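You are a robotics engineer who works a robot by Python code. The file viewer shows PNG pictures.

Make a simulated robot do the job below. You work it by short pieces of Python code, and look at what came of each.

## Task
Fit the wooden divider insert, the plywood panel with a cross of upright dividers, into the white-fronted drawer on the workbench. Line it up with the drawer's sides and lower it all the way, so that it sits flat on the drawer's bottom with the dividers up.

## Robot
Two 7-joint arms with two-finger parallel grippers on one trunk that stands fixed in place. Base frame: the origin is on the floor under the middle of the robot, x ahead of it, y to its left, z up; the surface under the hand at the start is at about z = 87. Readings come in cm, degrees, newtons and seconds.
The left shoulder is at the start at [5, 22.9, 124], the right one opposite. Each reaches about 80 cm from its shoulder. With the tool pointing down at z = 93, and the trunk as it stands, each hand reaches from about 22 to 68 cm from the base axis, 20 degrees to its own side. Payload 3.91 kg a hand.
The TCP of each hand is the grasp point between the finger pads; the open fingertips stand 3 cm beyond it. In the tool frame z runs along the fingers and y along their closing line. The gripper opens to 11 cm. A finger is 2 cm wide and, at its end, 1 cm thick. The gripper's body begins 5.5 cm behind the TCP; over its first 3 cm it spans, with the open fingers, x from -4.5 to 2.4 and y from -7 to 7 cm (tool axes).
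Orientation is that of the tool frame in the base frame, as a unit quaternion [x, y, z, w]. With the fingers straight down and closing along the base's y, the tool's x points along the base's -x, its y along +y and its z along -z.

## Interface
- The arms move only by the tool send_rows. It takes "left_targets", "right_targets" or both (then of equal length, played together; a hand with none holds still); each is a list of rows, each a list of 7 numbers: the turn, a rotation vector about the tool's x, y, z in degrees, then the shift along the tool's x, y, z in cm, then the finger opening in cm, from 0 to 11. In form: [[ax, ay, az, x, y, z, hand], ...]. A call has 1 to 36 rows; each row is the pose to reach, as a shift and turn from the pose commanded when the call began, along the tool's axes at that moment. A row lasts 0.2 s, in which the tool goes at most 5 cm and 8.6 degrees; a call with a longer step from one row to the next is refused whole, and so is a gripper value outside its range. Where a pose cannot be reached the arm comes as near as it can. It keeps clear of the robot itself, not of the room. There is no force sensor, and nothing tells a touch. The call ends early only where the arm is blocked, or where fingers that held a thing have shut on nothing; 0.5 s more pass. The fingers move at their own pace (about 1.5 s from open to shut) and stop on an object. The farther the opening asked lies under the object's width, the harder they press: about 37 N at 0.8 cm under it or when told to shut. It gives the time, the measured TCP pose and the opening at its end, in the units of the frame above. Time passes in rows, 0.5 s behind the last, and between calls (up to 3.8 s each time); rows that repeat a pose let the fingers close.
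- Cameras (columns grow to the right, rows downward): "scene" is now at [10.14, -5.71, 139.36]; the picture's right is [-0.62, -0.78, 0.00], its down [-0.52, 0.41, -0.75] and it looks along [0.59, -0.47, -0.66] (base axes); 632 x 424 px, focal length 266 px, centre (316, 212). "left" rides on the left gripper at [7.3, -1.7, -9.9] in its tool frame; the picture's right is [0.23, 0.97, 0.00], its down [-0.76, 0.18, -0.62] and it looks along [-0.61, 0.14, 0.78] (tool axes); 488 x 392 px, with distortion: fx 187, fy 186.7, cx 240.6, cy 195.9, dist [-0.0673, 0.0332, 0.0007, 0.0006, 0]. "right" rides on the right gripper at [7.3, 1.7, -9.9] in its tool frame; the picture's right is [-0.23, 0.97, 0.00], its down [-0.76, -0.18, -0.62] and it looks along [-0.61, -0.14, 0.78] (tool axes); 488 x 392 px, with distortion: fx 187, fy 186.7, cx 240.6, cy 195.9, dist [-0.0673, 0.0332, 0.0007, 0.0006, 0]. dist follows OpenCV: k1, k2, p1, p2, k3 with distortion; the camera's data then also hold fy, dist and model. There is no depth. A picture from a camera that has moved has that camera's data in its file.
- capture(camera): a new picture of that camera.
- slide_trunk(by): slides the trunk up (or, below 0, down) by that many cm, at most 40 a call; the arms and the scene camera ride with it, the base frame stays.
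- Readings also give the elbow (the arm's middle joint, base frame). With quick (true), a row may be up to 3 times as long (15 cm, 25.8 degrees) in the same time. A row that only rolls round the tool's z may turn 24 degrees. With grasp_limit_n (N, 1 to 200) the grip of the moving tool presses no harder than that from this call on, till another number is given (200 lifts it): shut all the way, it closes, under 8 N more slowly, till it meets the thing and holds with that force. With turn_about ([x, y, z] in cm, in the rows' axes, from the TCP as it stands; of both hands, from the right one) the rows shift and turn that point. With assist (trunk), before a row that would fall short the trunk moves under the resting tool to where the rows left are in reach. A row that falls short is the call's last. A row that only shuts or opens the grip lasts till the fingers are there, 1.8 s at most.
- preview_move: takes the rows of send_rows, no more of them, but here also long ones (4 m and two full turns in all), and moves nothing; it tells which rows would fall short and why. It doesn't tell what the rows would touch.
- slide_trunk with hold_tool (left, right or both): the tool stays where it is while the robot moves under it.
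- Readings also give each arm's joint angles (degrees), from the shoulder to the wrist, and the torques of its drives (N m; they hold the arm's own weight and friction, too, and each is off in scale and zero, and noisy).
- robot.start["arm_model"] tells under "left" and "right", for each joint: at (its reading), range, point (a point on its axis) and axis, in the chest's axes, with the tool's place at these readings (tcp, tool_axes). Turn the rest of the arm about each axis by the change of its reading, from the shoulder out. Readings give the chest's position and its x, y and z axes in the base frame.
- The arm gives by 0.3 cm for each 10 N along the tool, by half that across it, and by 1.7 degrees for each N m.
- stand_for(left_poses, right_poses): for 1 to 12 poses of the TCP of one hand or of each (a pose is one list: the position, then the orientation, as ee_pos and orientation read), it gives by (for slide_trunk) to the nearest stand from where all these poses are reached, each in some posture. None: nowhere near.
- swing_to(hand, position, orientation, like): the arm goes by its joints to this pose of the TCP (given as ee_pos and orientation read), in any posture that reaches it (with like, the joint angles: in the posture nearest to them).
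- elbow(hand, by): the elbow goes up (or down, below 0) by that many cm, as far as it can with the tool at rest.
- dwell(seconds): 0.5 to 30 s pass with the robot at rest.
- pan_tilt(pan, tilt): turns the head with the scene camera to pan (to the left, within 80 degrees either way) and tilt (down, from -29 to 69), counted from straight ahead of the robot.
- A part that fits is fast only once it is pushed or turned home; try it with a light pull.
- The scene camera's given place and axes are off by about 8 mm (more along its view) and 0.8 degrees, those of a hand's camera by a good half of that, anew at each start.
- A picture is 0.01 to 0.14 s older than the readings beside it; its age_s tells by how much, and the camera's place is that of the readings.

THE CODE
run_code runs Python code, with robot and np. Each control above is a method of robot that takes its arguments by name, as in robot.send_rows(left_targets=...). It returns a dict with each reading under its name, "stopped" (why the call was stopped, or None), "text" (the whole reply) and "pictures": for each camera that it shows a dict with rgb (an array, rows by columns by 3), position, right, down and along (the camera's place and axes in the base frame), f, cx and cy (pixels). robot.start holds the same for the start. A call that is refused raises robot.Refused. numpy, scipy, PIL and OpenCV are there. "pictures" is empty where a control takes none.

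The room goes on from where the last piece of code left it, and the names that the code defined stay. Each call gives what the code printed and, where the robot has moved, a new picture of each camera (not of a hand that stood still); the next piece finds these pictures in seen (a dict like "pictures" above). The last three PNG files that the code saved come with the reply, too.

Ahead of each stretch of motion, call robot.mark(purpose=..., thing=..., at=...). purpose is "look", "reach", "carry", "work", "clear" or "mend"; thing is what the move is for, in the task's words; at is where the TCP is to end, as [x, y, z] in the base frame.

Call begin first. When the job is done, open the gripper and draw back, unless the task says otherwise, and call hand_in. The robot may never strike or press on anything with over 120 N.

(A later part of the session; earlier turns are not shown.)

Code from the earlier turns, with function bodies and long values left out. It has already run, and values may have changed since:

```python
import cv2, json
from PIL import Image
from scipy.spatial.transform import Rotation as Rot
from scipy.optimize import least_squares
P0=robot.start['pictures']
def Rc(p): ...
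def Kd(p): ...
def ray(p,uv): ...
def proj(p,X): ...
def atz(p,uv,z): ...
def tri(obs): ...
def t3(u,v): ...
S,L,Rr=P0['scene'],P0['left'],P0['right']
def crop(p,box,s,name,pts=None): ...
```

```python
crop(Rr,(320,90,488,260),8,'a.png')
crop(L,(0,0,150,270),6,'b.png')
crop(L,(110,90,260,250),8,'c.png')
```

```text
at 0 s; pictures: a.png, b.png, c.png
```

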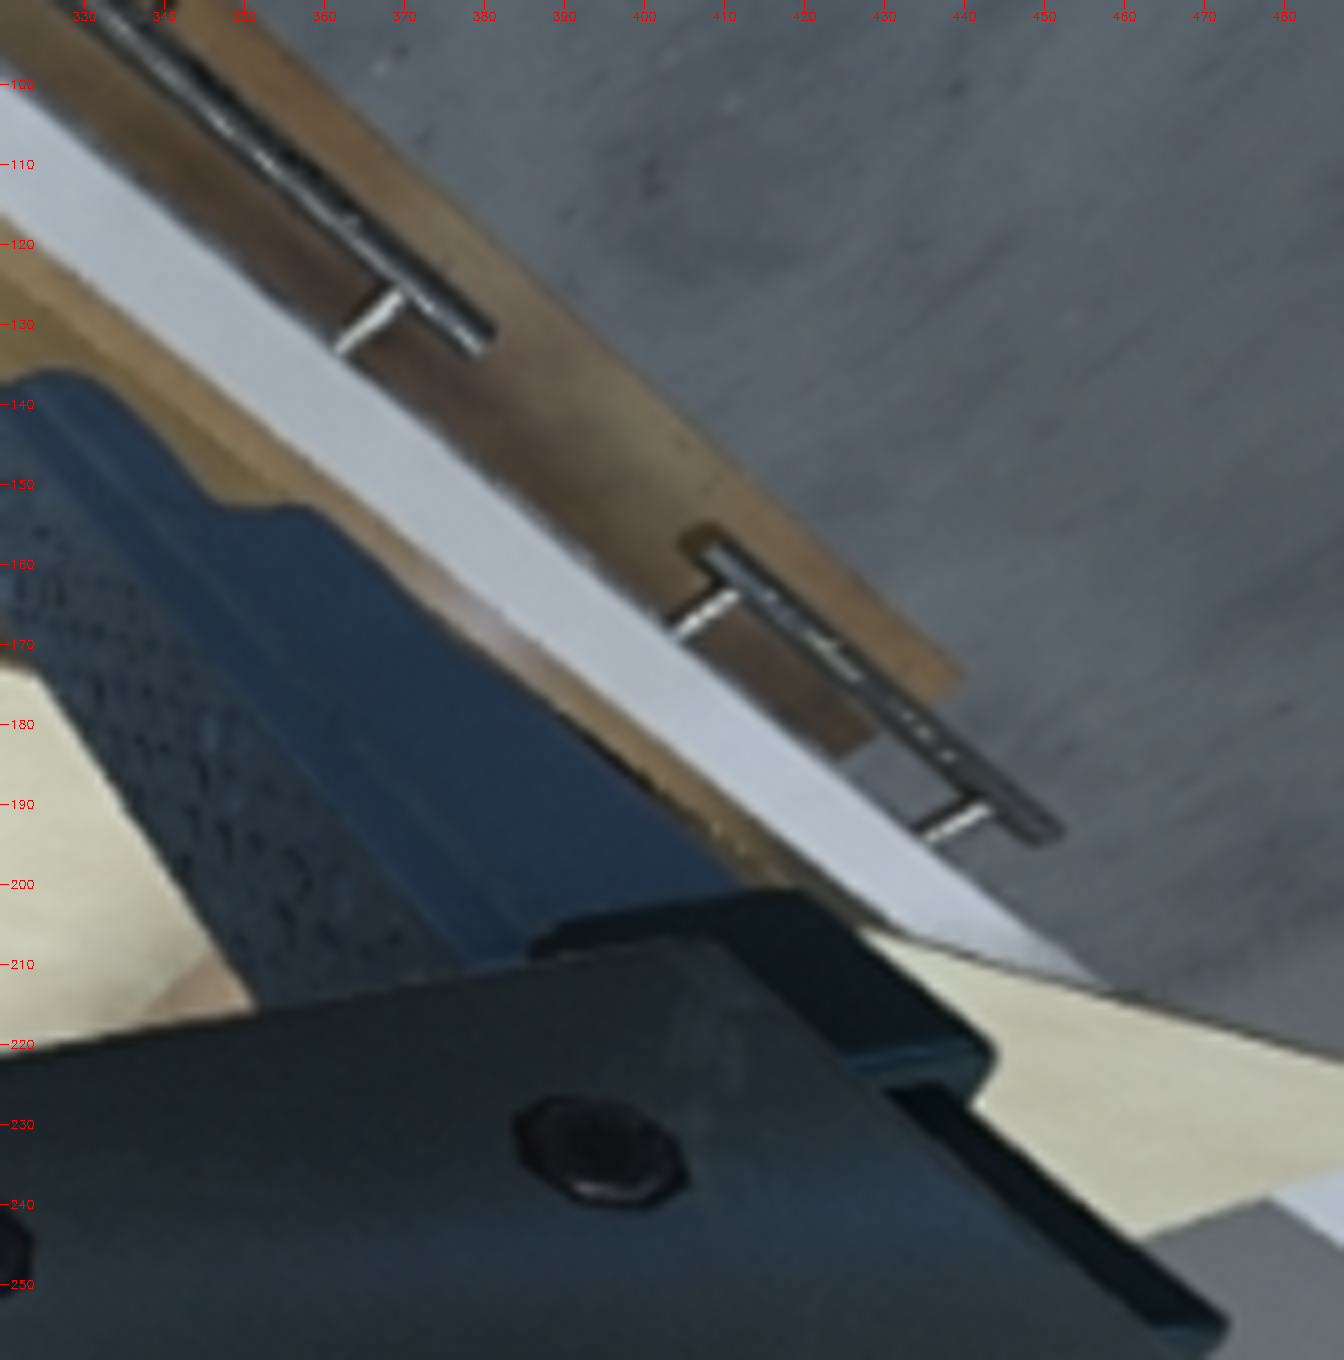

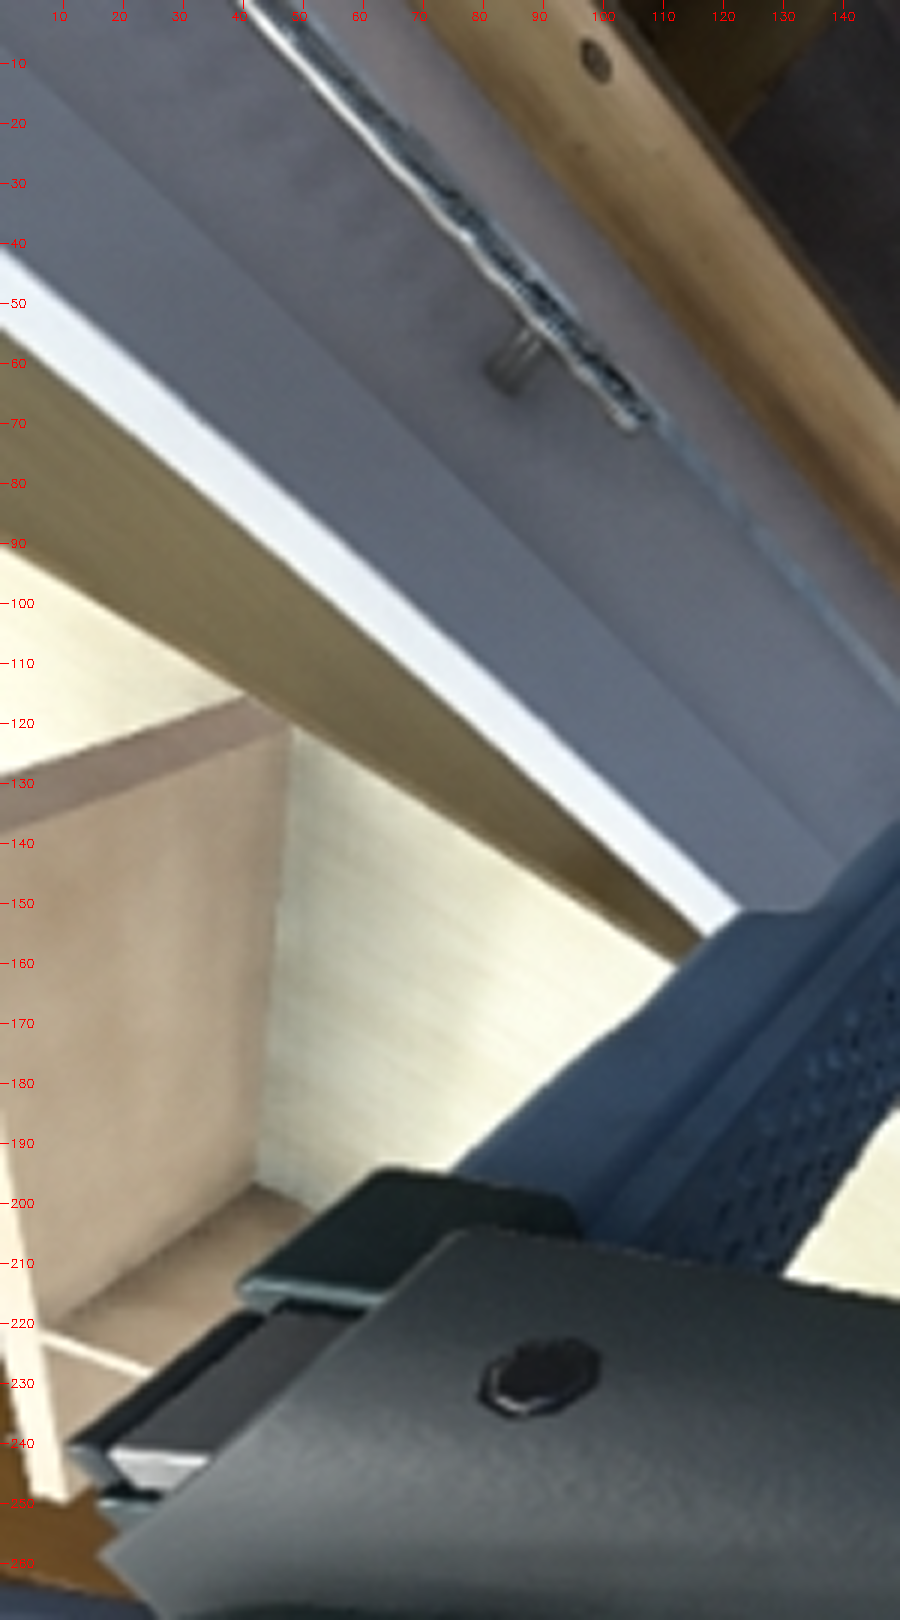

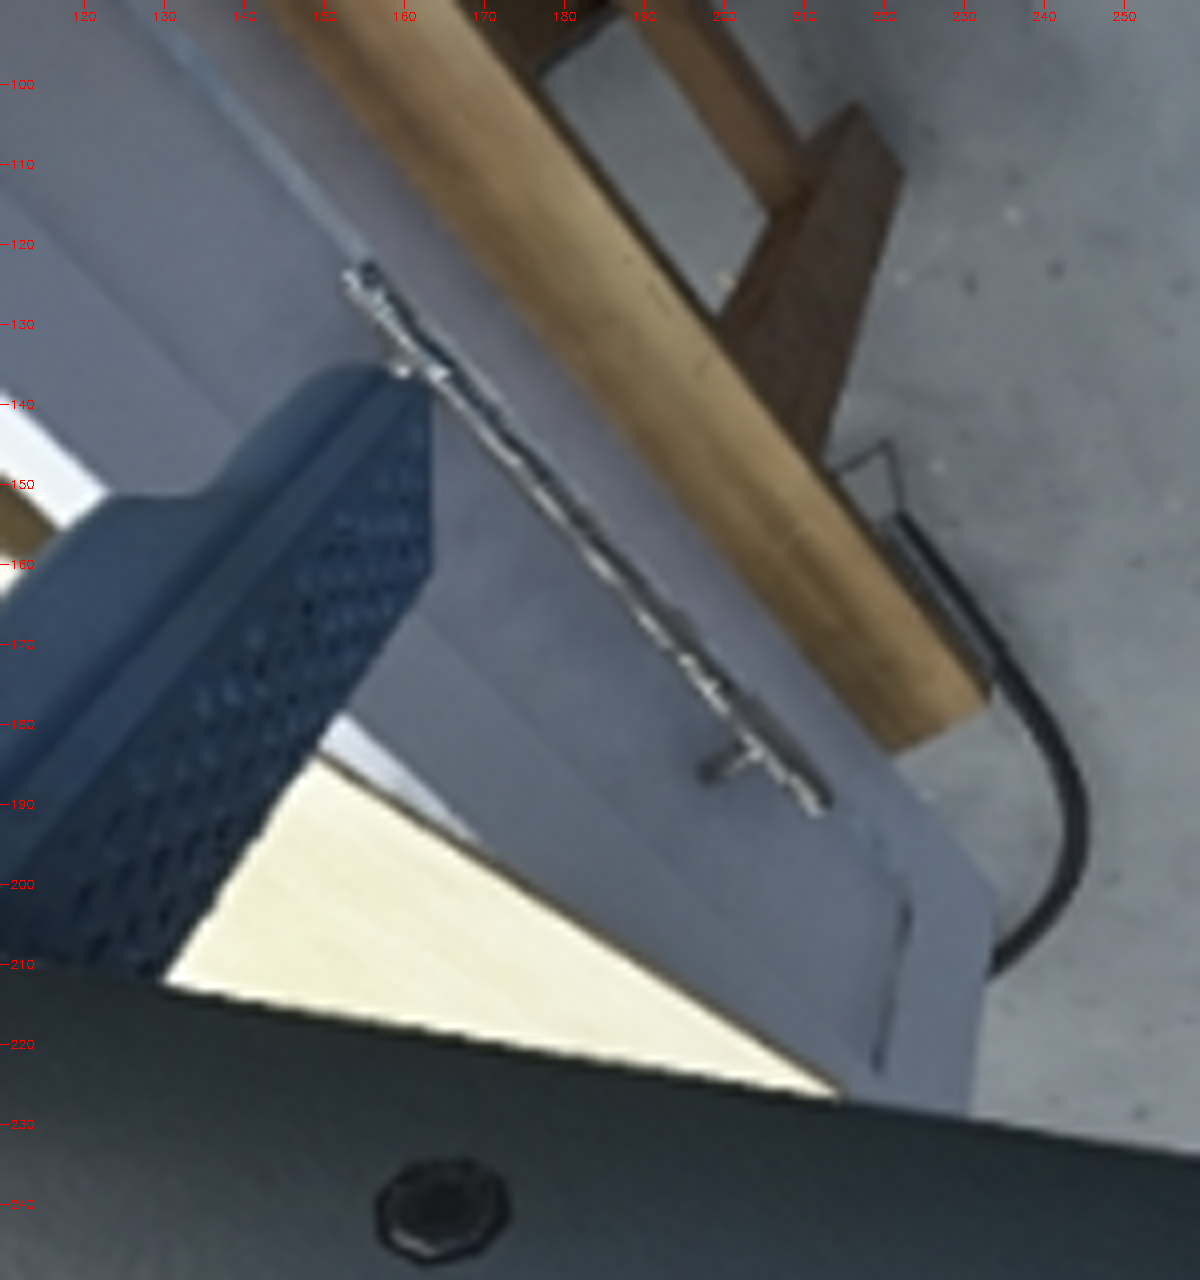

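```python
def cp(box,s): return lambda X,Y:(box[0]+(X+.5)/s-.5,box[1]+(Y+.5)/s-.5)
PICS={'S0':(S,'scene','i0'),'L0':(L,'left','i0'),'R0':(Rr,'right','i0')}
par=dict(dx=(38,50),dy=(-27,50),dyaw=(-135,50),Wf=(42,50),tf=(1.9,.3),zf=(108,20),zb=(87,1),Wo=(35,20),tw=(1.4,.5),zr=(104,10),Do=(48,20),zfl=(89,1.5),uo=(0,.1),
 Wi=(33,20),Di=(45,20),tp=(.5,.3),td=(1.1,.5),hd=(8,5),us=(2,10),vl=(25,20),zbench=(87,.7),
 h0=(6,5),h1=(28,10),hv=(-5,3),hz=(98,10))
def addpose(n,v):
    for k,x in zip(['x','y','z','yaw','rx','ry'],v): par[n+k]=(x,50)
addpose('i0',[39,-30,107,-122,-5,0])
for c,(sp,sa) in dict(scene=(.6,.6),left=(.35,.35),right=(.35,.35)).items():
    for k in 'xyz': par[c+'t'+k]=(0,sp*(1.5 if k=='z' else 1)); par[c+'r'+k]=(0,sa)
def camfix(p,c,q):
    R=Rc(p); R2=Rot.from_rotvec([q[c+'r'+k] for k in 'xyz'],degrees=True).as_matrix()@R
    o=dict(p); o['position']=np.array(p['position'])+R.T@np.array([q[c+'t'+k] for k in 'xyz']); o['right'],o['down'],o['along']=R2
    return o
def DT(q): return Rot.from_euler('z',q['dyaw'],degrees=True).as_matrix(),np.array([q['dx'],q['dy'],0])
def IT(q,n): return Rot.from_euler('ZXY',[q[n+'yaw'],q[n+'rx'],q[n+'ry']],degrees=True).as_matrix(),np.array([q[n+k] for k in 'xyz'])
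_cc={}
def ev(e,q):
    if e not in _cc:_cc[e]=compile(e,'e','eval')
    return np.array(eval(_cc[e],{},q),float)
OBS=[]
def ob(pic,body,e,pix,e2=None,sig=.6):
    OBS.append((pic,body,e,e2,np.atleast_2d(np.array(pix,float)),sig))
def und(p,pix):
    K,d=Kd(p); n=cv2.undistortPointsIter(pix.reshape(-1,1,2).copy(),K,d,None,None,(3,100,1e-9)).reshape(-1,2); return np.c_[n,np.ones(len(n))]
def fit(verbose=True,init=None):
    names=list(par); mu=np.array([par[n][0] for n in names],float); sg=np.array([par[n][1] for n in names],float)
    U=[und(PICS[o[0]][0],o[4]) for o in OBS]
    def res(x,split=False):
        q=dict(zip(names,x)); out=[]
        cams={}
        for k,(p,c,i) in PICS.items():
            cf=camfix(p,c,q); cams[k]=(np.array([cf['right'],cf['down'],cf['along']]),cf['position'],p['f'])
        T={'D':DT(q),'W':(np.eye(3),np.zeros(3))}
        for i in set(v[2] for v in PICS.values()): T[i]=IT(q,i)
        for (pic,body,e,e2,pix,sig),n in zip(OBS,U):
            R,t=T[PICS[pic][2] if body=='I' else body]; C,o,f=cams[pic]
            A=C@(R@ev(e,q)+t-o)
            if e2 is None: r=((A[:2]/A[2]-n[0,:2])*f)
            else:
                B=C@(R@ev(e2,q)+t-o); l=np.cross(A,B); l/=np.hypot(l[0],l[1]); r=n@l*f
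            out.append(r/sig)
        if split: return out
        return np.concatenate(out+[(x-mu)/sg])
    x0=np.array([(init or {}).get(n,m) for n,m in zip(names,mu)])
    s=least_squares(res,x0,loss='soft_l1',f_scale=2.)
    cov=np.linalg.inv(s.jac.T@s.jac); q=dict(zip(names,s.x))
    if verbose:
        print('; '.join(f'{n} {v:.2f}±{e:.2f}' for n,v,e in zip(names,s.x,np.sqrt(np.diag(cov)))))
        for o,r in zip(OBS,res(s.x,True)):
            if np.abs(r).max()>2: print('  res',o[0],o[2],o[3],r*o[5])
        print('cost',s.cost,len(s.fun))
    fit.cov=cov; fit.names=names
    return q
a=cp((70,95),7);b=cp((270,90),7)
ob('S0','D','(-Wf,-tf,zf)',a(68,737));ob('S0','D','(-Wf,0,zf)',a(120,697));ob('S0','D','(-Wf,-tf,zb)',a(392,1248),sig=1)
ob('S0','D','(-Wf,-tf,zf)',[a(380,771),a(1100,845),b(300,944),b(800,995),b(1350,1050)],'(Wf,-tf,zf)')
ob('S0','D','(-Wf,0,zf)',[a(400,728),a(1300,816),b(300,890),b(800,940),b(1330,995)],'(Wf,0,zf)')
ob('S0','D','(-Wf,-tf,zb)',[a(650,1281),a(1100,1338),a(1500,1389),b(800,1520)],'(Wf,-tf,zb)',1)
ob('S0','D','(-h1,hv,hz)',a(636,1141));ob('S0','D','(-h0,hv,hz)',a(1428,1234));ob('S0','D','(h0,hv,hz)',b(470,1324))
ob('S0','D','(uo-Wo,0,zr)',[a(406,724),a(450,684)],'(uo-Wo,Do,zr)')
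ob('S0','D','(uo+Wo-tw,0,zfl)',[b(1150,795),b(1214,975)],'(uo+Wo-tw,Do,zfl)',1.5)
ob('S0','I','(-Wi,0,0)',a(335,827));ob('S0','I','(-Wi,0,0)',[a(800,807),a(1300,784),b(300,806),b(800,785),b(1200,768)],'(Wi,0,0)')
ob('S0','I','(-Wi,0,-tp)',[a(400,838),a(800,821),b(800,799),b(1150,785)],'(Wi,0,-tp)')
ob('S0','I','(-Wi,0,0)',[a(480,664),a(565,568)],'(-Wi,Di,0)')
ob('S0','I','(-Wi,vl-td/2,hd)',a(651,183));ob('S0','I','(-Wi,vl-td/2,hd)',[a(1000,184),b(100,220),b(600,221),b(1050,222)],'(Wi,vl-td/2,hd)')
ob('S0','I','(-Wi,vl-td/2,0)',[a(760,406),a(1300,398),b(600,427),b(1100,420)],'(Wi,vl-td/2,0)')
ob('S0','I','(-Wi,vl-td/2,0)',[a(685,310)],'(-Wi,vl-td/2,hd)')
ob('S0','I','(us-td/2,0,hd)',b(479,505));ob('S0','I','(us+td/2,0,hd)',b(526,504));ob('S0','I','(us-td/2,0,0)',b(456,798));ob('S0','I','(us+td/2,0,0)',b(496,796))
ob('S0','I','(us-td/2,Di,hd)',b(252,98));ob('S0','I','(us+td/2,Di,hd)',b(276,98));ob('S0','I','(us-td/2,vl-td/2,0)',b(311,429),sig=1)
c=cp((160,20),7);d=cp((320,90),8)
ob('R0','D','(Wf,-tf,zf)',c(548,101));ob('R0','D','(Wf,0,zf)',c(501,205))
ob('R0','D','(-Wf,0,zf)',[c(700,358),c(1000,589),c(1300,826),d(300,455),d(600,695),d(850,897)],'(Wf,0,zf)')
ob('R0','D','(-Wf,-tf,zf)',[c(780,279),c(1040,492),c(1300,709),d(400,410),d(700,665),d(1050,944)],'(Wf,-tf,zf)')
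ob('R0','D','(h1,hv,hz)',c(1040,350));ob('R0','D','(h0,hv,hz)',d(487,343));ob('R0','D','(-h0,hv,hz)',d(699,536));ob('R0','D','(-h1,hv,hz)',d(1048,836))
ob('R0','D','(uo+Wo-tw,tw,zr)',c(812,497));ob('R0','D','(uo+Wo-tw,0,zr)',[c(700,662),c(590,828),c(230,1370)],'(uo+Wo-tw,Do,zr)')
ob('R0','D','(uo+Wo,0,zr)',[c(785,437),c(660,626),c(548,798),c(220,1322)],'(uo+Wo,Do,zr)')
ob('R0','D','(uo+Wo,Do,zr)',c(92,1525));ob('R0','D','(uo+Wo-tw,Do-tw,zr)',c(132,1520))
ob('R0','D','(-Wo,tw,zr)',[c(1000,640),c(1200,797)],'(Wo,tw,zr)',1)
ob('R0','I','(Wi,0,0)',c(371,852));ob('R0','I','(Wi,vl-td/2,0)',c(257,1439))
ob('R0','I','(Wi,0,0)',[c(700,947),c(1100,1068),d(950,951),d(1300,1054)],'(-Wi,0,0)')
ob('R0','I','(Wi,0,0)',[c(338,1020),c(296,1230)],'(Wi,Di,0)')
ob('R0','I','(-Wi,0,0)',[d(1150,1237),d(1260,1200)],'(-Wi,Di,0)')
ob('R0','I','(-Wi,vl-td/2,0)',[c(490,1496)],'(Wi,vl-td/2,0)')
ob('R0','I','(us+td/2,0,0)',[d(145,1010),d(210,958)],'(us+td/2,Di,0)',1)
e=cp((0,0),6);g=cp((110,90),8)
ob('L0','D','(h0,hv,hz)',e(642,424));ob('L0','D','(-h0,hv,hz)',g(358,267));ob('L0','D','(-h1,hv,hz)',g(826,807))
ob('L0','D','(-Wf,-tf,zf)',[e(5,251),e(400,590),e(735,903),g(350,717),g(460,820)],'(Wf,-tf,zf)')
ob('L0','D','(-Wf,0,zf)',[e(5,331),e(400,663),e(700,931)],'(Wf,0,zf)')
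ob('L0','D','(-Wf,-tf,zb)',g(998,897),sig=1);ob('L0','D','(-Wf,-tf,zb)',[g(971,1100)],'(-Wf,-tf,zf)')
ob('L0','D','(-Wf,-tf,zb)',[e(430,10),e(700,340),g(600,412),g(885,752)],'(Wf,-tf,zb)',1)
ob('L0','I','(Wi,0,0)',[e(5,549),e(200,668),e(500,855),e(670,965),g(330,770),g(800,1069)],'(-Wi,0,0)')
ob('L0','I','(us-td/2,0,0)',e(293,727));ob('L0','I','(us+td/2,0,0)',e(246,696));ob('L0','I','(us-td/2,vl-td/2,0)',e(257,1183),sig=1)
ob('L0','I','(us-td/2,0,0)',[e(5,835)],'(us-td/2,0,hd)');ob('L0','I','(us+td/2,0,0)',[e(5,776)],'(us+td/2,0,hd)')
ob('L0','I','(us-td/2,Di,hd)',e(68,1504));ob('L0','I','(us+td/2,Di,hd)',e(34,1495));ob('L0','I','(us-td/2,vl-td/2,hd)',e(38,1329))
par.update(bx=(56,50),by=(3,50),b1x=(22,50),b1y=(-30,50),b2x=(19,50),b2y=(-35,50))
ob('S0','W','(bx,by,zbench)',a(551,1423));ob('R0','W','(bx,by,zbench)',d(968,679));ob('L0','W','(bx,by,zbench)',g(986,708))
ob('S0','W','(b1x,b1y,zbench)',t3(1138,971));ob('R0','W','(b1x,b1y,zbench)',c(1266,488));ob('L0','W','(b1x,b1y,zbench)',e(596,60))
ob('S0','W','(b2x,b2y,zbench)',t3(1217,980));ob('R0','W','(b2x,b2y,zbench)',c(1160,399))
q=fit()
```

```text
dx 38.61±0.38; dy -27.03±0.29; dyaw -135.00±0.27; Wf 42.29±0.33; tf 1.87±0.04; zf 108.50±0.33; zb 86.12±0.50; Wo 35.15±0.29; tw 1.06±0.06; zr 107.64±0.38; Do 44.10±0.61; zfl 89.43±0.74; uo -0.01±0.10; Wi 36.25±0.29; Di 51.51±0.83; tp 0.48±0.07; td 1.13±0.06; hd 8.19±0.09; us 1.57±0.12; vl 29.36±0.34; zbench 87.50±0.44; h0 6.02±0.07; h1 28.68±0.24; hv -4.76±0.09; hz 97.93±0.38; i0x 39.22±0.38; i0y -32.30±0.30; i0z 108.49±0.35; i0yaw -119.77±0.28; i0rx -8.28±0.33; i0ry 1.94±0.18; scenetx -0.09±0.32; scenerx -0.58±0.30; scenety -0.61±0.29; scenery -0.46±0.26; scenetz 0.18±0.36; scenerz 1.42±0.19; lefttx 0.12±0.30; leftrx 0.77±0.26; leftty -0.09±0.28; leftry 0.47±0.29; lefttz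 0.21±0.33; leftrz 0.69±0.26; righttx -0.07±0.32; rightrx 0.78±0.33; rightty -0.09±0.28; rightry 0.25±0.23; righttz -0.03±0.35; rightrz -0.04±0.23; bx 56.71±0.57; by 2.31±0.44; b1x 22.70±0.39; b1y -33.18±0.33; b2x 18.98±0.39; b2y -37.02±0.34
  res S0 (-Wf,-tf,zb) None [5.75 1.  ]
  res R0 (uo+Wo-tw,tw,zr) None [-1.83  0.31]
  res R0 (uo+Wo,Do,zr) None [1.3  0.46]
  res L0 (-Wf,-tf,zb) None [-1.76 -2.53]
  res L0 (-Wf,-tf,zb) (Wf,-tf,zb) [2.93 2.06 0.29 0.5 ]
cost 61.09116715820059 234
at 0 s; pictures: none, as the robot has not moved
```

```python
par.update(drx=(0,10),dry=(0,.3))
def DT(q):
    R=Rot.from_euler('ZXY',[q['dyaw'],q['drx'],q['dry']],degrees=True).as_matrix()
    return R,np.array([q['dx'],q['dy'],108])-R@np.array([0,0,108.])
par['zfl']=(91,4)
q=fit()
```

```text
dx 38.35±0.36; dy -26.78±0.29; dyaw -135.08±0.25; Wf 42.33±0.33; tf 1.88±0.04; zf 108.05±0.33; zb 87.16±0.46; Wo 35.14±0.29; tw 1.10±0.06; zr 107.37±0.37; Do 47.30±0.74; zfl 90.55±0.78; uo -0.03±0.10; Wi 36.33±0.28; Di 51.95±0.81; tp 0.49±0.07; td 1.13±0.06; hd 8.21±0.09; us 1.59±0.12; vl 29.48±0.33; zbench 87.18±0.44; h0 6.03±0.07; h1 28.73±0.24; hv -4.24±0.10; hz 97.29±0.39; i0x 38.97±0.37; i0y -32.07±0.29; i0z 108.00±0.35; i0yaw -119.79±0.26; i0rx -9.12±0.31; i0ry 2.13±0.22; scenetx -0.09±0.31; scenerx 0.24±0.27; scenety -0.74±0.29; scenery -0.43±0.26; scenetz 0.11±0.36; scenerz 1.36±0.22; lefttx 0.13±0.30; leftrx 0.35±0.25; leftty -0.02±0.28; leftry -0.10±0.26; lefttz 0.08±0.33; leftrz 0.27±0.24; righttx -0.08±0.32; rightrx -0.03±0.27; rightty -0.19±0.29; rightry 0.06±0.22; righttz 0.16±0.35; rightrz -0.36±0.24; bx 56.27±0.54; by 2.79±0.44; b1x 22.17±0.36; b1y -32.71±0.32; b2x 18.44±0.36; b2y -36.55±0.33; drx -3.74±0.47; dry -0.10±0.19
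  res R0 (uo+Wo-tw,tw,zr) None [-1.25  0.9 ]
cost 34.67724833215357 236
at 0 s; pictures: none, as the robot has not moved
```

```python
par['uo']=(-3,10); par['zr']=(103.5,1)
q=fit()
def boxedges(lo,hi):
    import itertools
    C=[np.array(c) for c in itertools.product(*zip(lo,hi))]
    return [(C[i],C[j]) for i in range(8) for j in range(i) if bin(i^j).count('1')==1]
def medges(q,n):
    class Q: pass
    g=Q(); g.__dict__.update(q)
    R,t=DT(q); E=[]
    de=boxedges((-g.Wf,-g.tf,g.zb),(g.Wf,0,g.zf))+boxedges((g.uo-g.Wo,0,g.zr),(g.uo+g.Wo,g.Do,g.zr))+boxedges((g.uo-g.Wo+g.tw,g.tw,g.zfl),(g.uo+g.Wo-g.tw,g.Do-g.tw,g.zr))
    E+=[(R@a+t,R@b+t,(255,0,0)) for a,b in de]
    if n is not None:
        R,t=IT(q,n) if isinstance(n,str) else n
        ie=boxedges((-g.Wi,0,0),(g.Wi,g.Di,0))+boxedges((g.us-g.td/2,0,0),(g.us+g.td/2,g.Di,g.hd))+boxedges((-g.Wi,g.vl-g.td/2,0),(g.Wi,g.vl+g.td/2,g.hd))
        E+=[(R@a+t,R@b+t,(0,160,255)) for a,b in ie]
    return E
def overlay(p,c,q,n,name,s=3,box=None):
    cf=camfix(p,c,q); H,W=p['rgb'].shape[:2]; x0,y0,x1,y1=box or (0,0,W,H)
    im=cv2.resize(p['rgb'][y0:y1,x0:x1],None,fx=s,fy=s,interpolation=cv2.INTER_CUBIC)
    for A,B,col in medges(q,n):
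        X=A+(B-A)*np.linspace(0,1,max(2,int(np.linalg.norm(B-A)*2)))[:,None]
        Y=(X-cf['position'])@Rc(cf).T; ok=(Y[:,2]>1)&(np.hypot(Y[:,0],Y[:,1])<1.9*Y[:,2])
        for uv in (proj(cf,X[ok])-[x0,y0]+.5)*s-.5 if ok.any() else []:
            cv2.circle(im,(int(round(uv[0])),int(round(uv[1]))),1,col,-1)
    Image.fromarray(im).save(name)
overlay(S,'scene',q,'i0','a.png');overlay(Rr,'right',q,'i0','b.png')
def I2D(q,n,X):
    R,t=IT(q,n);Rd,td_=DT(q);return (np.array(X)@R.T+t-td_)@Rd
print(I2D(q,'i0',[(-q['Wi'],0,-q['tp']),(q['Wi'],0,-q['tp']),(q['Wi'],q['Di'],-q['tp']),(-q['Wi'],q['Di'],-q['tp'])]))
R,t=IT(q,'i0')
for u in (-30,-20,-10,0,10,20,30): 
    X=R@[u,q['vl'],q['hd']]+t; print(u,X,np.linalg.norm(X[:2]-[5,22.9]),np.linalg.norm(X[:2]-[5,-22.9]))
for v in (0,10,20,26): 
    X=R@[q['us'],v,q['hd']]+t; print(v,X,np.linalg.norm(X[:2]-[5,22.9]),np.linalg.norm(X[:2]-[5,-22.9]))
```

```text
dx 38.36±0.36; dy -26.80±0.29; dyaw -135.08±0.25; Wf 42.32±0.33; tf 1.90±0.04; zf 108.06±0.33; zb 87.23±0.45; Wo 37.62±0.56; tw 1.40±0.09; zr 103.13±0.87; Do 54.15±1.48; zfl 92.29±0.86; uo -3.28±0.67; Wi 36.32±0.28; Di 51.95±0.81; tp 0.48±0.07; td 1.13±0.06; hd 8.21±0.09; us 1.59±0.12; vl 29.48±0.33; zbench 87.21±0.43; h0 6.03±0.07; h1 28.73±0.24; hv -4.24±0.10; hz 97.31±0.38; i0x 38.97±0.37; i0y -32.07±0.29; i0z 108.03±0.35; i0yaw -119.79±0.26; i0rx -9.13±0.31; i0ry 2.13±0.22; scenetx -0.08±0.31; scenerx 0.25±0.27; scenety -0.76±0.29; scenery -0.42±0.26; scenetz 0.10±0.35; scenerz 1.36±0.22; lefttx 0.12±0.30; leftrx 0.35±0.25; leftty -0.01±0.28; leftry -0.11±0.26; lefttz 0.06±0.32; leftrz 0.27±0.24; righttx -0.07±0.32; rightrx -0.02±0.27; rightty -0.19±0.29; rightry 0.06±0.22; righttz 0.15±0.35; rightrz -0.36±0.24; bx 56.27±0.54; by 2.79±0.43; b1x 22.17±0.36; b1y -32.71±0.32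; b2x 18.44±0.36; b2y -36.55±0.33; drx -3.85±0.46; dry -0.10±0.19
cost 28.541127933402862 236
[[-31.77  -5.33 108.58]
 [ 38.35  13.54 107.05]
 [ 24.82  63.46 102.17]
 [-45.31  44.59 103.7 ]]
-30 [ 80.25 -21.5  112.55] 87.37391187738271 75.26199631742745
-20 [ 75.23 -30.15 112.18] 88.01628254078229 70.60658058394728
-10 [ 70.22 -38.79 111.81] 89.77339350298686 67.12630652010837
0 [ 65.2  -47.44 111.45] 92.58179649902321 65.01018001441592
10 [ 60.19 -56.08 111.08] 96.3496060092209 64.39283079026043
20 [ 55.17 -64.72 110.71] 100.96947452809076 65.31677029722596
30 [ 50.16 -73.37 110.35] 106.33039860748458 67.71894107366985
0 [ 39.15 -34.35 116.06] 66.66035437738242 36.01482193759785
10 [ 47.71 -39.26 114.48] 75.41806583337379 45.73909447515403
20 [ 56.28 -44.16 112.89] 84.42234848506479 55.51602101173118
26 [ 61.43 -47.1  111.94] 89.91254521476635 61.39699329582381
at 0 s; pictures: a.png, b.png
```

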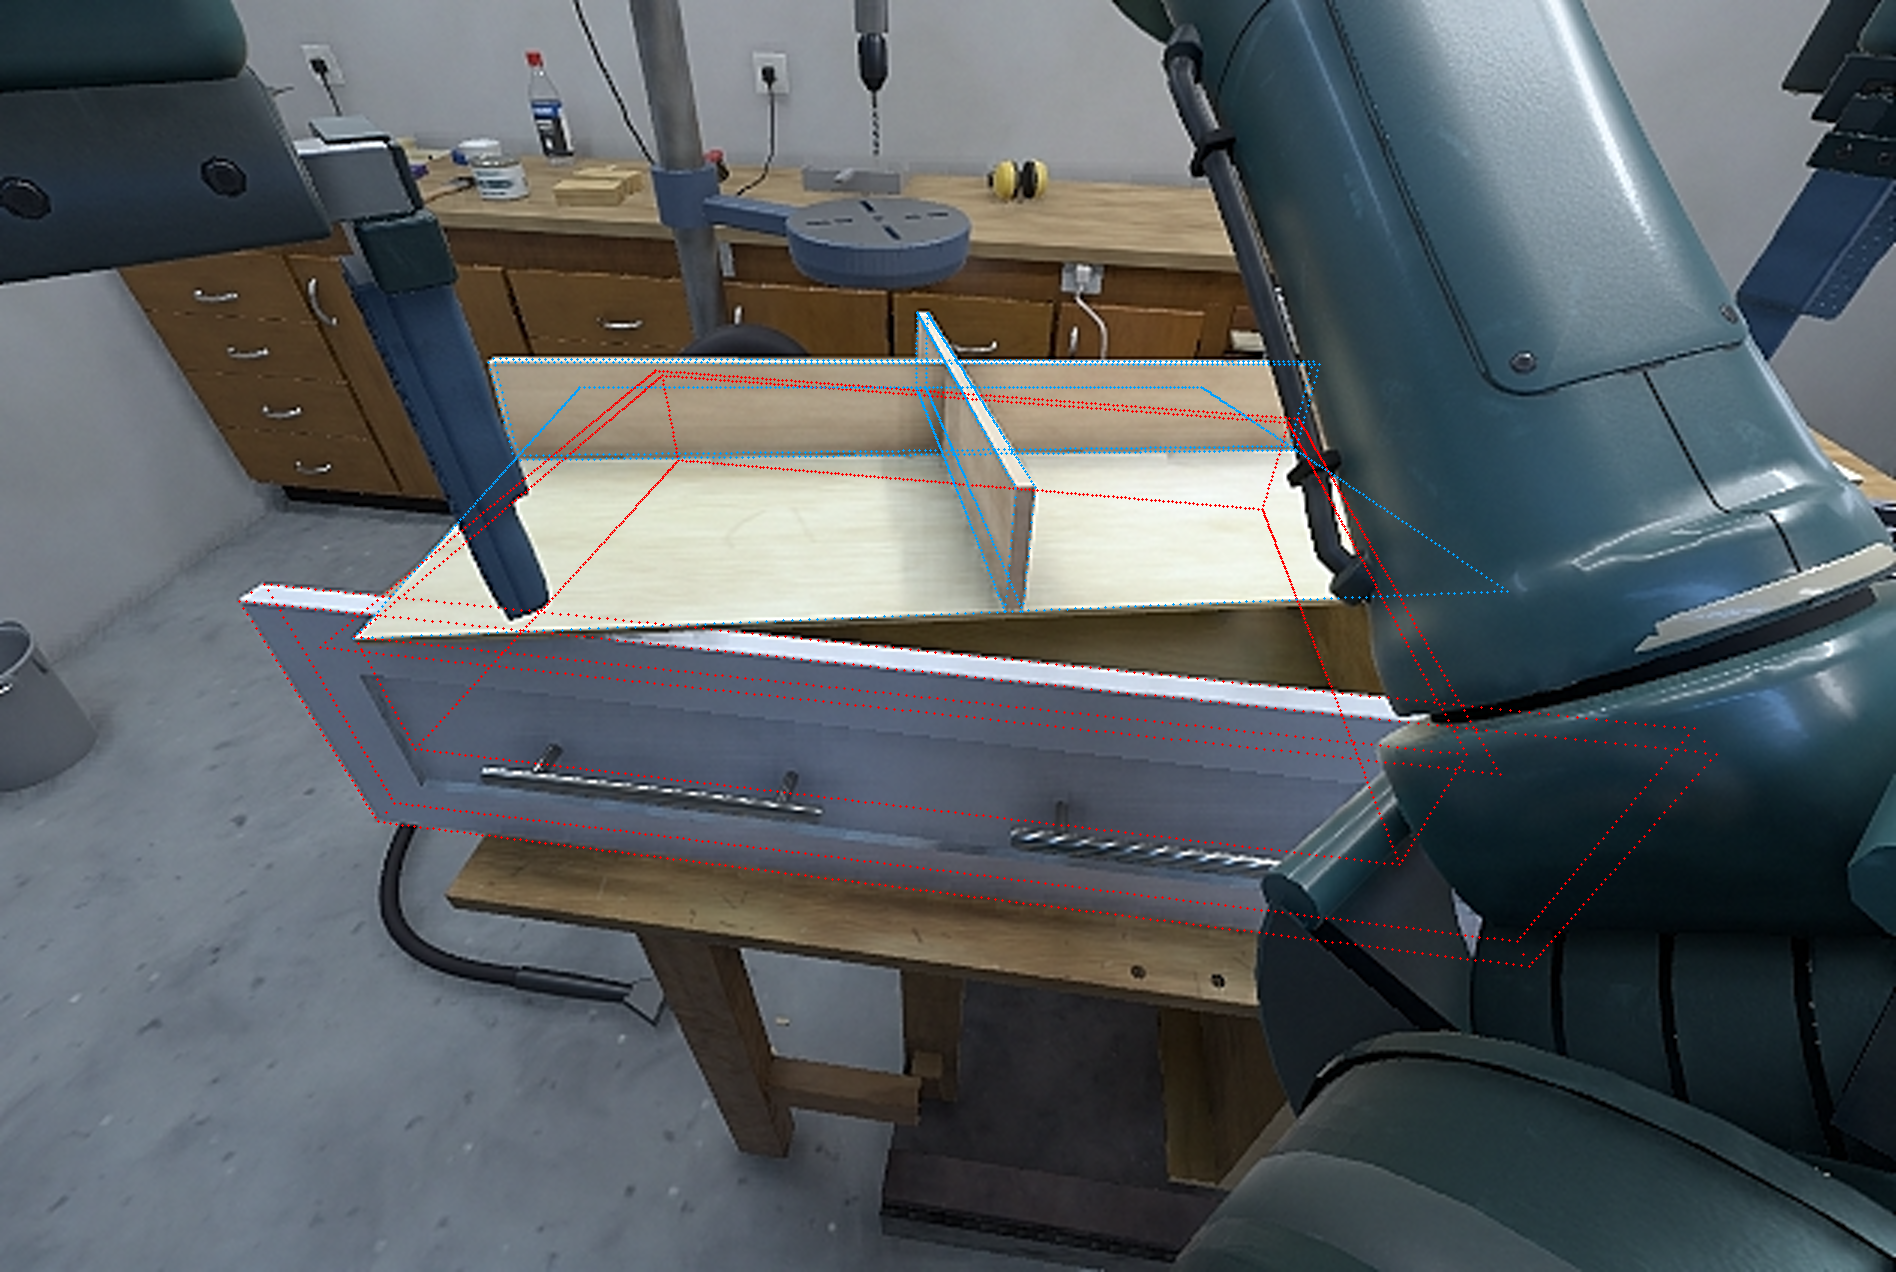

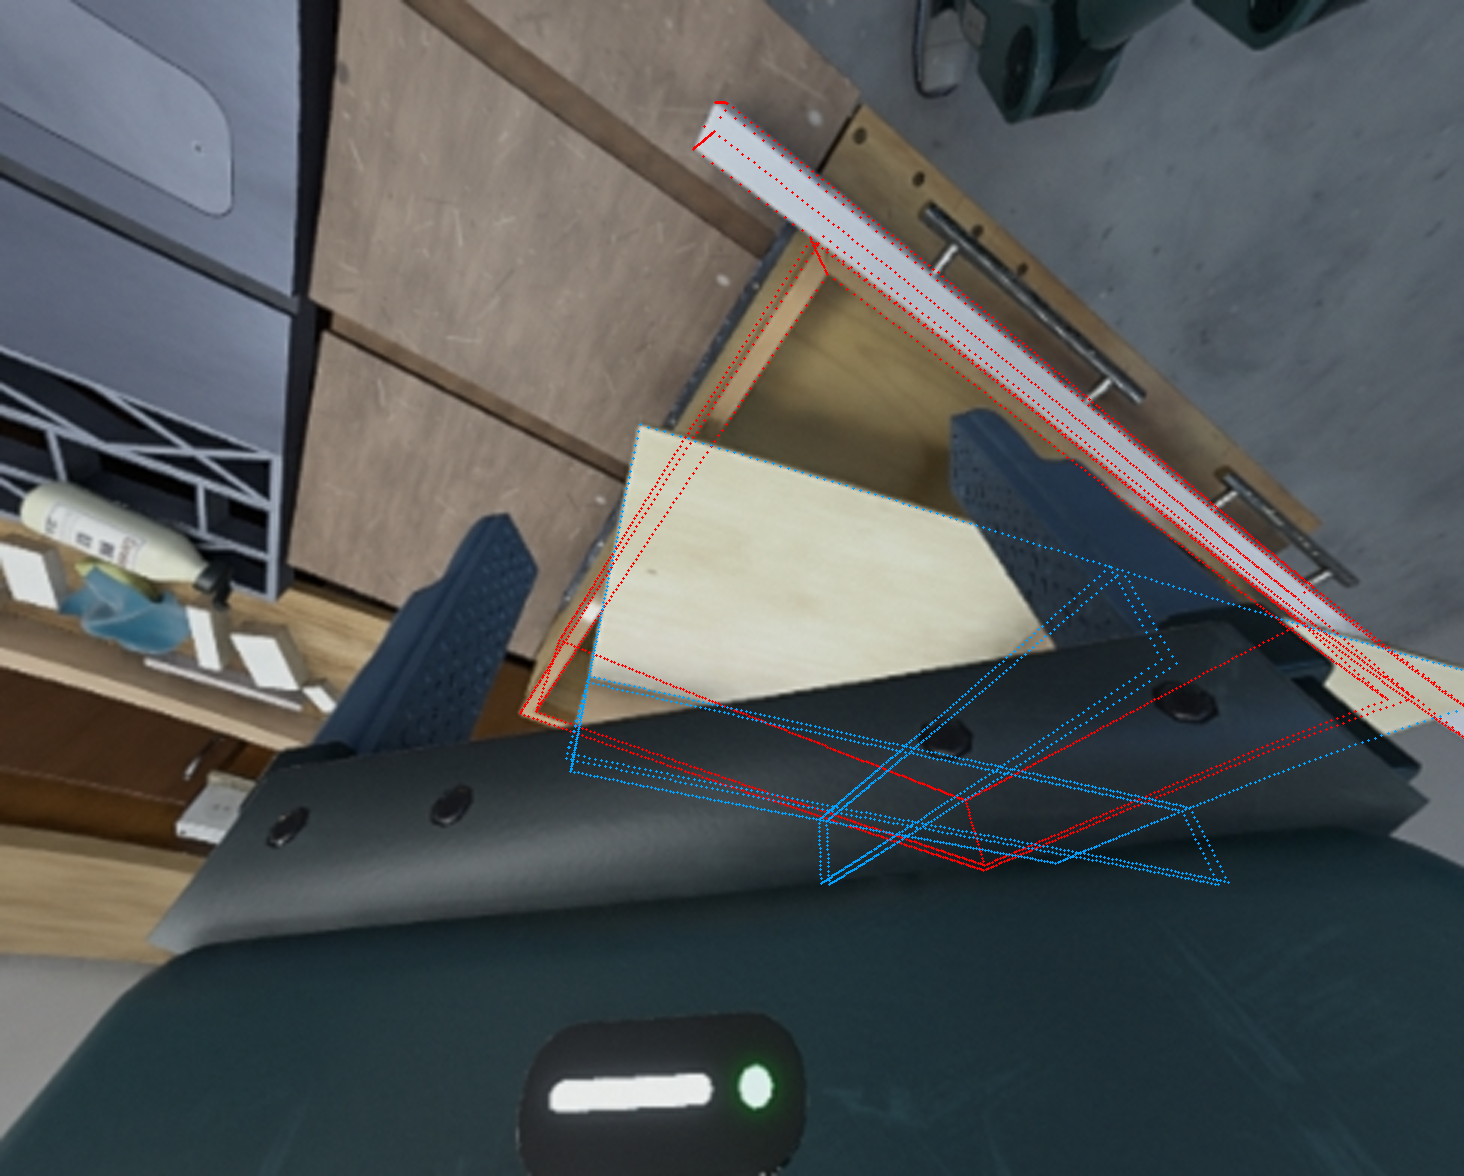

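```python
from scipy.spatial.transform import Slerp
CMD={h:(np.array(robot.start[h+'_ee_pos'],float),Rot.from_quat(robot.start[h+'_orientation'])) for h in('left','right')}
OPEN={'left':11.,'right':11.}
def rows_for(h,poses):
    p0,R0=CMD[h]
    return [list(map(float,np.r_[(R0.inv()*R).as_rotvec(degrees=True),R0.inv().apply(p-p0),o])) for p,R,o in poses]
def seg(a,b,n=None,vmax=3.5,wmax=6.5):
    (p0,R0,o0),(p1,R1,o1)=a,b
    if n is None: n=int(max(2,np.ceil(1.5*max(np.linalg.norm(p1-p0)/vmax,np.degrees((R0.inv()*R1).magnitude())/wmax))))
    sl=Slerp([0,1],Rot.concatenate([R0,R1])); out=[]
    for i in range(1,n+1):
        t=i/n; s=t*t*(3-2*t); out.append((p0+(p1-p0)*s,sl(min(1,s)),o0+(o1-o0)*t))
    return out
def cur(h): return (CMD[h][0],CMD[h][1],OPEN[h])
def show(r,hs=('right',)):
    print('t',r['t'],'stopped',r['stopped'],'chest',r['chest position'])
    for h in hs:
        p=np.array(r[h+'_ee_pos']);R=Rot.from_quat(r[h+'_orientation'])
        print(h,p,'err',p-CMD[h][0],'rot err(world)',(R*CMD[h][1].inv()).as_rotvec(degrees=True),'open',r[h+'_opening'],'\n  q',r[h+'_joint angles'],'tau',r[h+'_joint torques'],'elbow',r[h+'_elbow'])
LOG=[]
def go(right=None,left=None,**kw):
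    d={h:v for h,v in(('right',right),('left',left)) if v}
    r=robot.send_rows(**{h+'_targets':rows_for(h,v) for h,v in d.items()},**kw)
    for h,v in d.items(): CMD[h]=(v[-1][0],v[-1][1]);OPEN[h]=v[-1][2]
    show(r,tuple(d)); LOG.append(r)
    if r['stopped']: print(r['text'])
    return r
def grasp_in_insert(q,v=26.2,h=5.0,pitch=18):
    a=np.radians(pitch); z=np.array([0,np.sin(a),-np.cos(a)]); y=np.array([-1.,0,0]); x=np.cross(y,z)
    return np.array([q['us'],v,h]),np.c_[x,y,z]
R,t=IT(q,'i0'); gp,gR=grasp_in_insert(q)
G=(R@gp+t,Rot.from_matrix(R@gR)); print(G[0],G[1].as_matrix())
pre=G[0]-G[1].apply([0,0,14]); print(pre)
mid=np.array([38,-52,129.])
print(robot.preview_move(right_targets=rows_for('right',[(mid,G[1],6),(pre,G[1],5),(G[0],G[1],5)]))['text'])
Rt0=Rot.from_quat(robot.start['right_orientation'])
def simcam(p,R):
    c=dict(Rr); M=R*Rt0.inv()
    c['position']=p+M.apply(Rr['position']-np.array(robot.start['right_ee_pos']))
    for k in('right','down','along'): c[k]=M.apply(Rr[k])
    c['rgb']=(Rr['rgb']*.5).astype(np.uint8); return c
overlay(simcam(mid,G[1]),'right',q,'i0','a.png',2);overlay(simcam(pre,G[1]),'right',q,'i0','b.png',2)
```

```text
[ 61.21 -46.85 108.74] [[-0.85  0.5   0.15]
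 [ 0.5   0.86 -0.05]
 [-0.15  0.04 -0.99]]
[ 59.09 -46.2  122.57]
every row is in reach
at 0 s; pictures: scene, a.png, b.png
```

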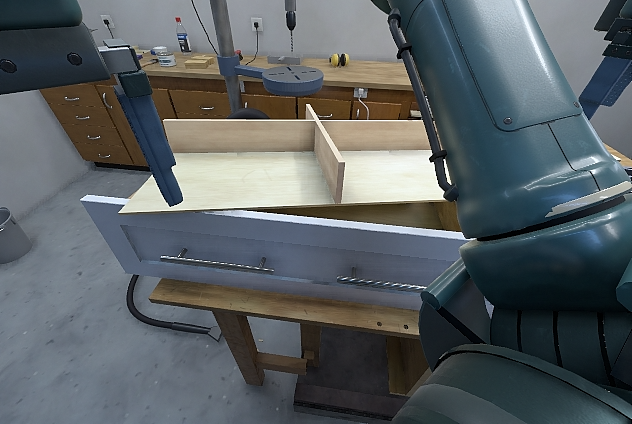

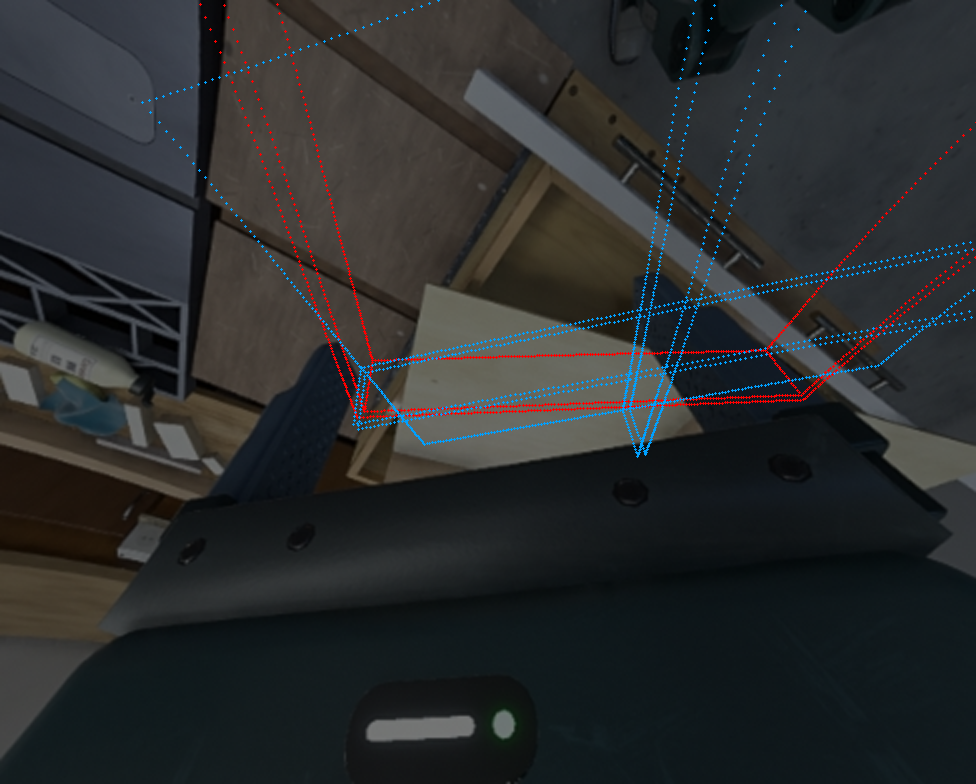

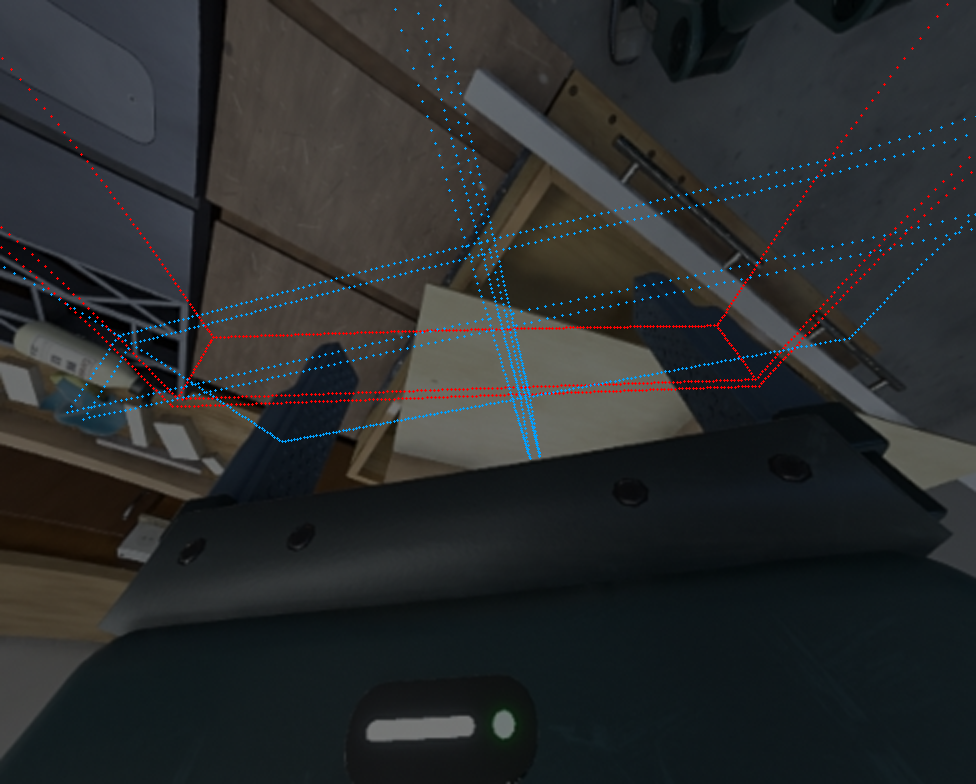

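```python
sl=Slerp([0,1],Rot.concatenate([Rt0,G[1]]))
mid=np.array([30,-53.5,129.5]); Rm=sl(.4)
pre=G[0]-G[1].apply([0,0,17]); print(pre)
print(robot.preview_move(right_targets=rows_for('right',[(mid,Rm,6),(pre,G[1],5),(G[0],G[1],5)]))['text'])
overlay(simcam(mid,Rm),'right',q,'i0','a.png',2);overlay(simcam(pre,G[1]),'right',q,'i0','b.png',2)
```

```text
[ 58.64 -46.06 125.53]
every row is in reach
at 0 s; pictures: scene, a.png, b.png
```

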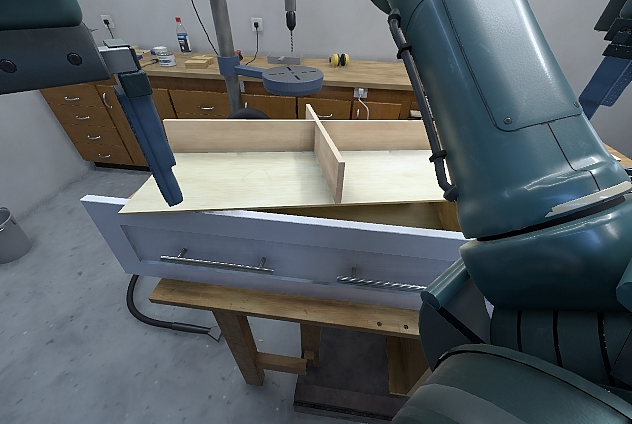

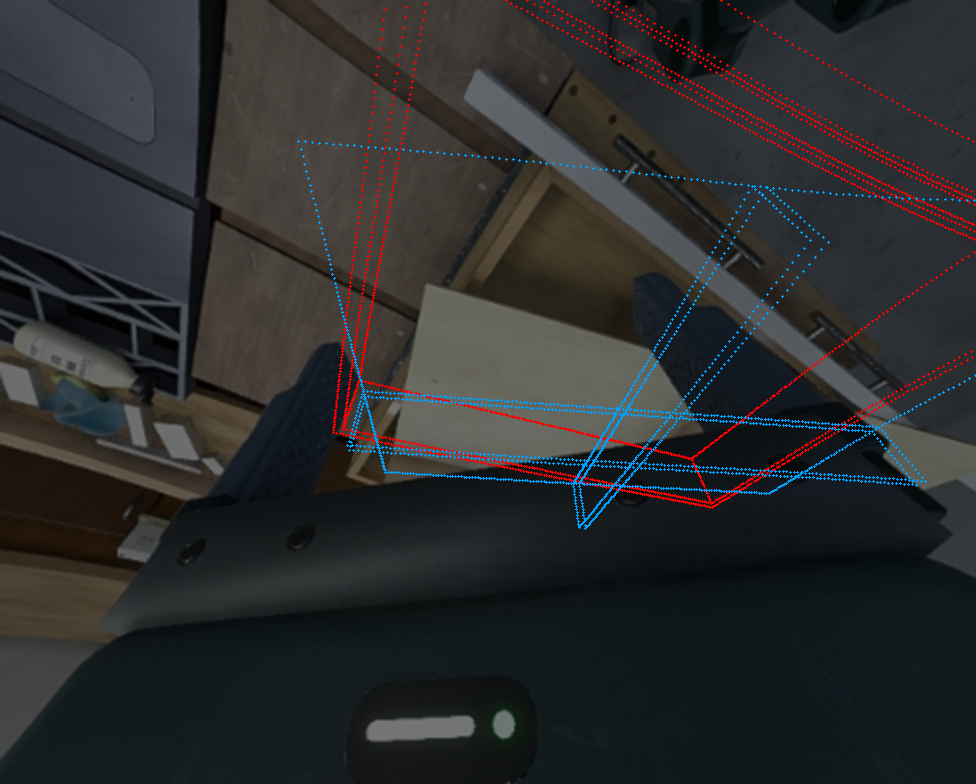

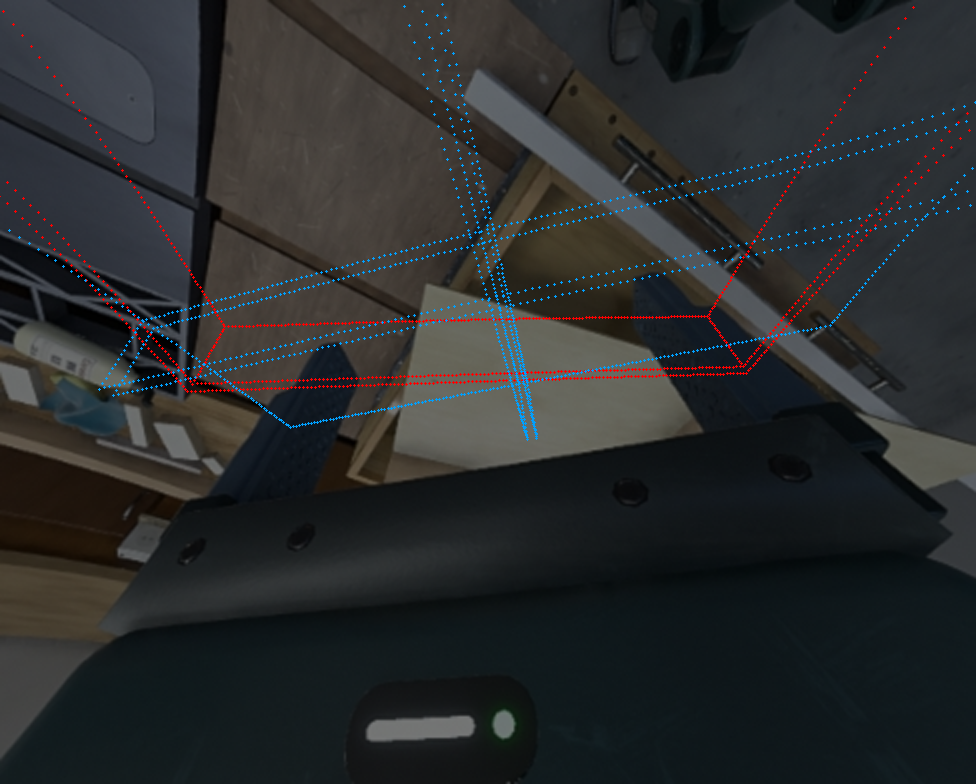

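```python
mid=np.array([27.5,-54.2,129.3]); Rm=sl(.55)
robot.mark(purpose='reach',thing='wooden divider insert',at=list(map(float,G[0])))
r1=go(seg(cur('right'),(mid,Rm,11.)))
print(r1['pictures'].keys())
```

```text
t 1.4 stopped None chest [-0.04, -0.11, 123.95]
right [ 27.81 -54.23 129.19] err [ 0.31 -0.03 -0.11] rot err(world) [0.04 0.12 0.29] open 11.02 
  q [123.0, 0.5, 74.3, 93.6, 60.3, 101.0, 95.2] tau [10.27, -3.6, -4.35, -2.39, 0.15, -0.09, -0.06] elbow [30.83, -25.06, 141.28]
dict_keys([])
at 1 s; pictures: scene, right
```

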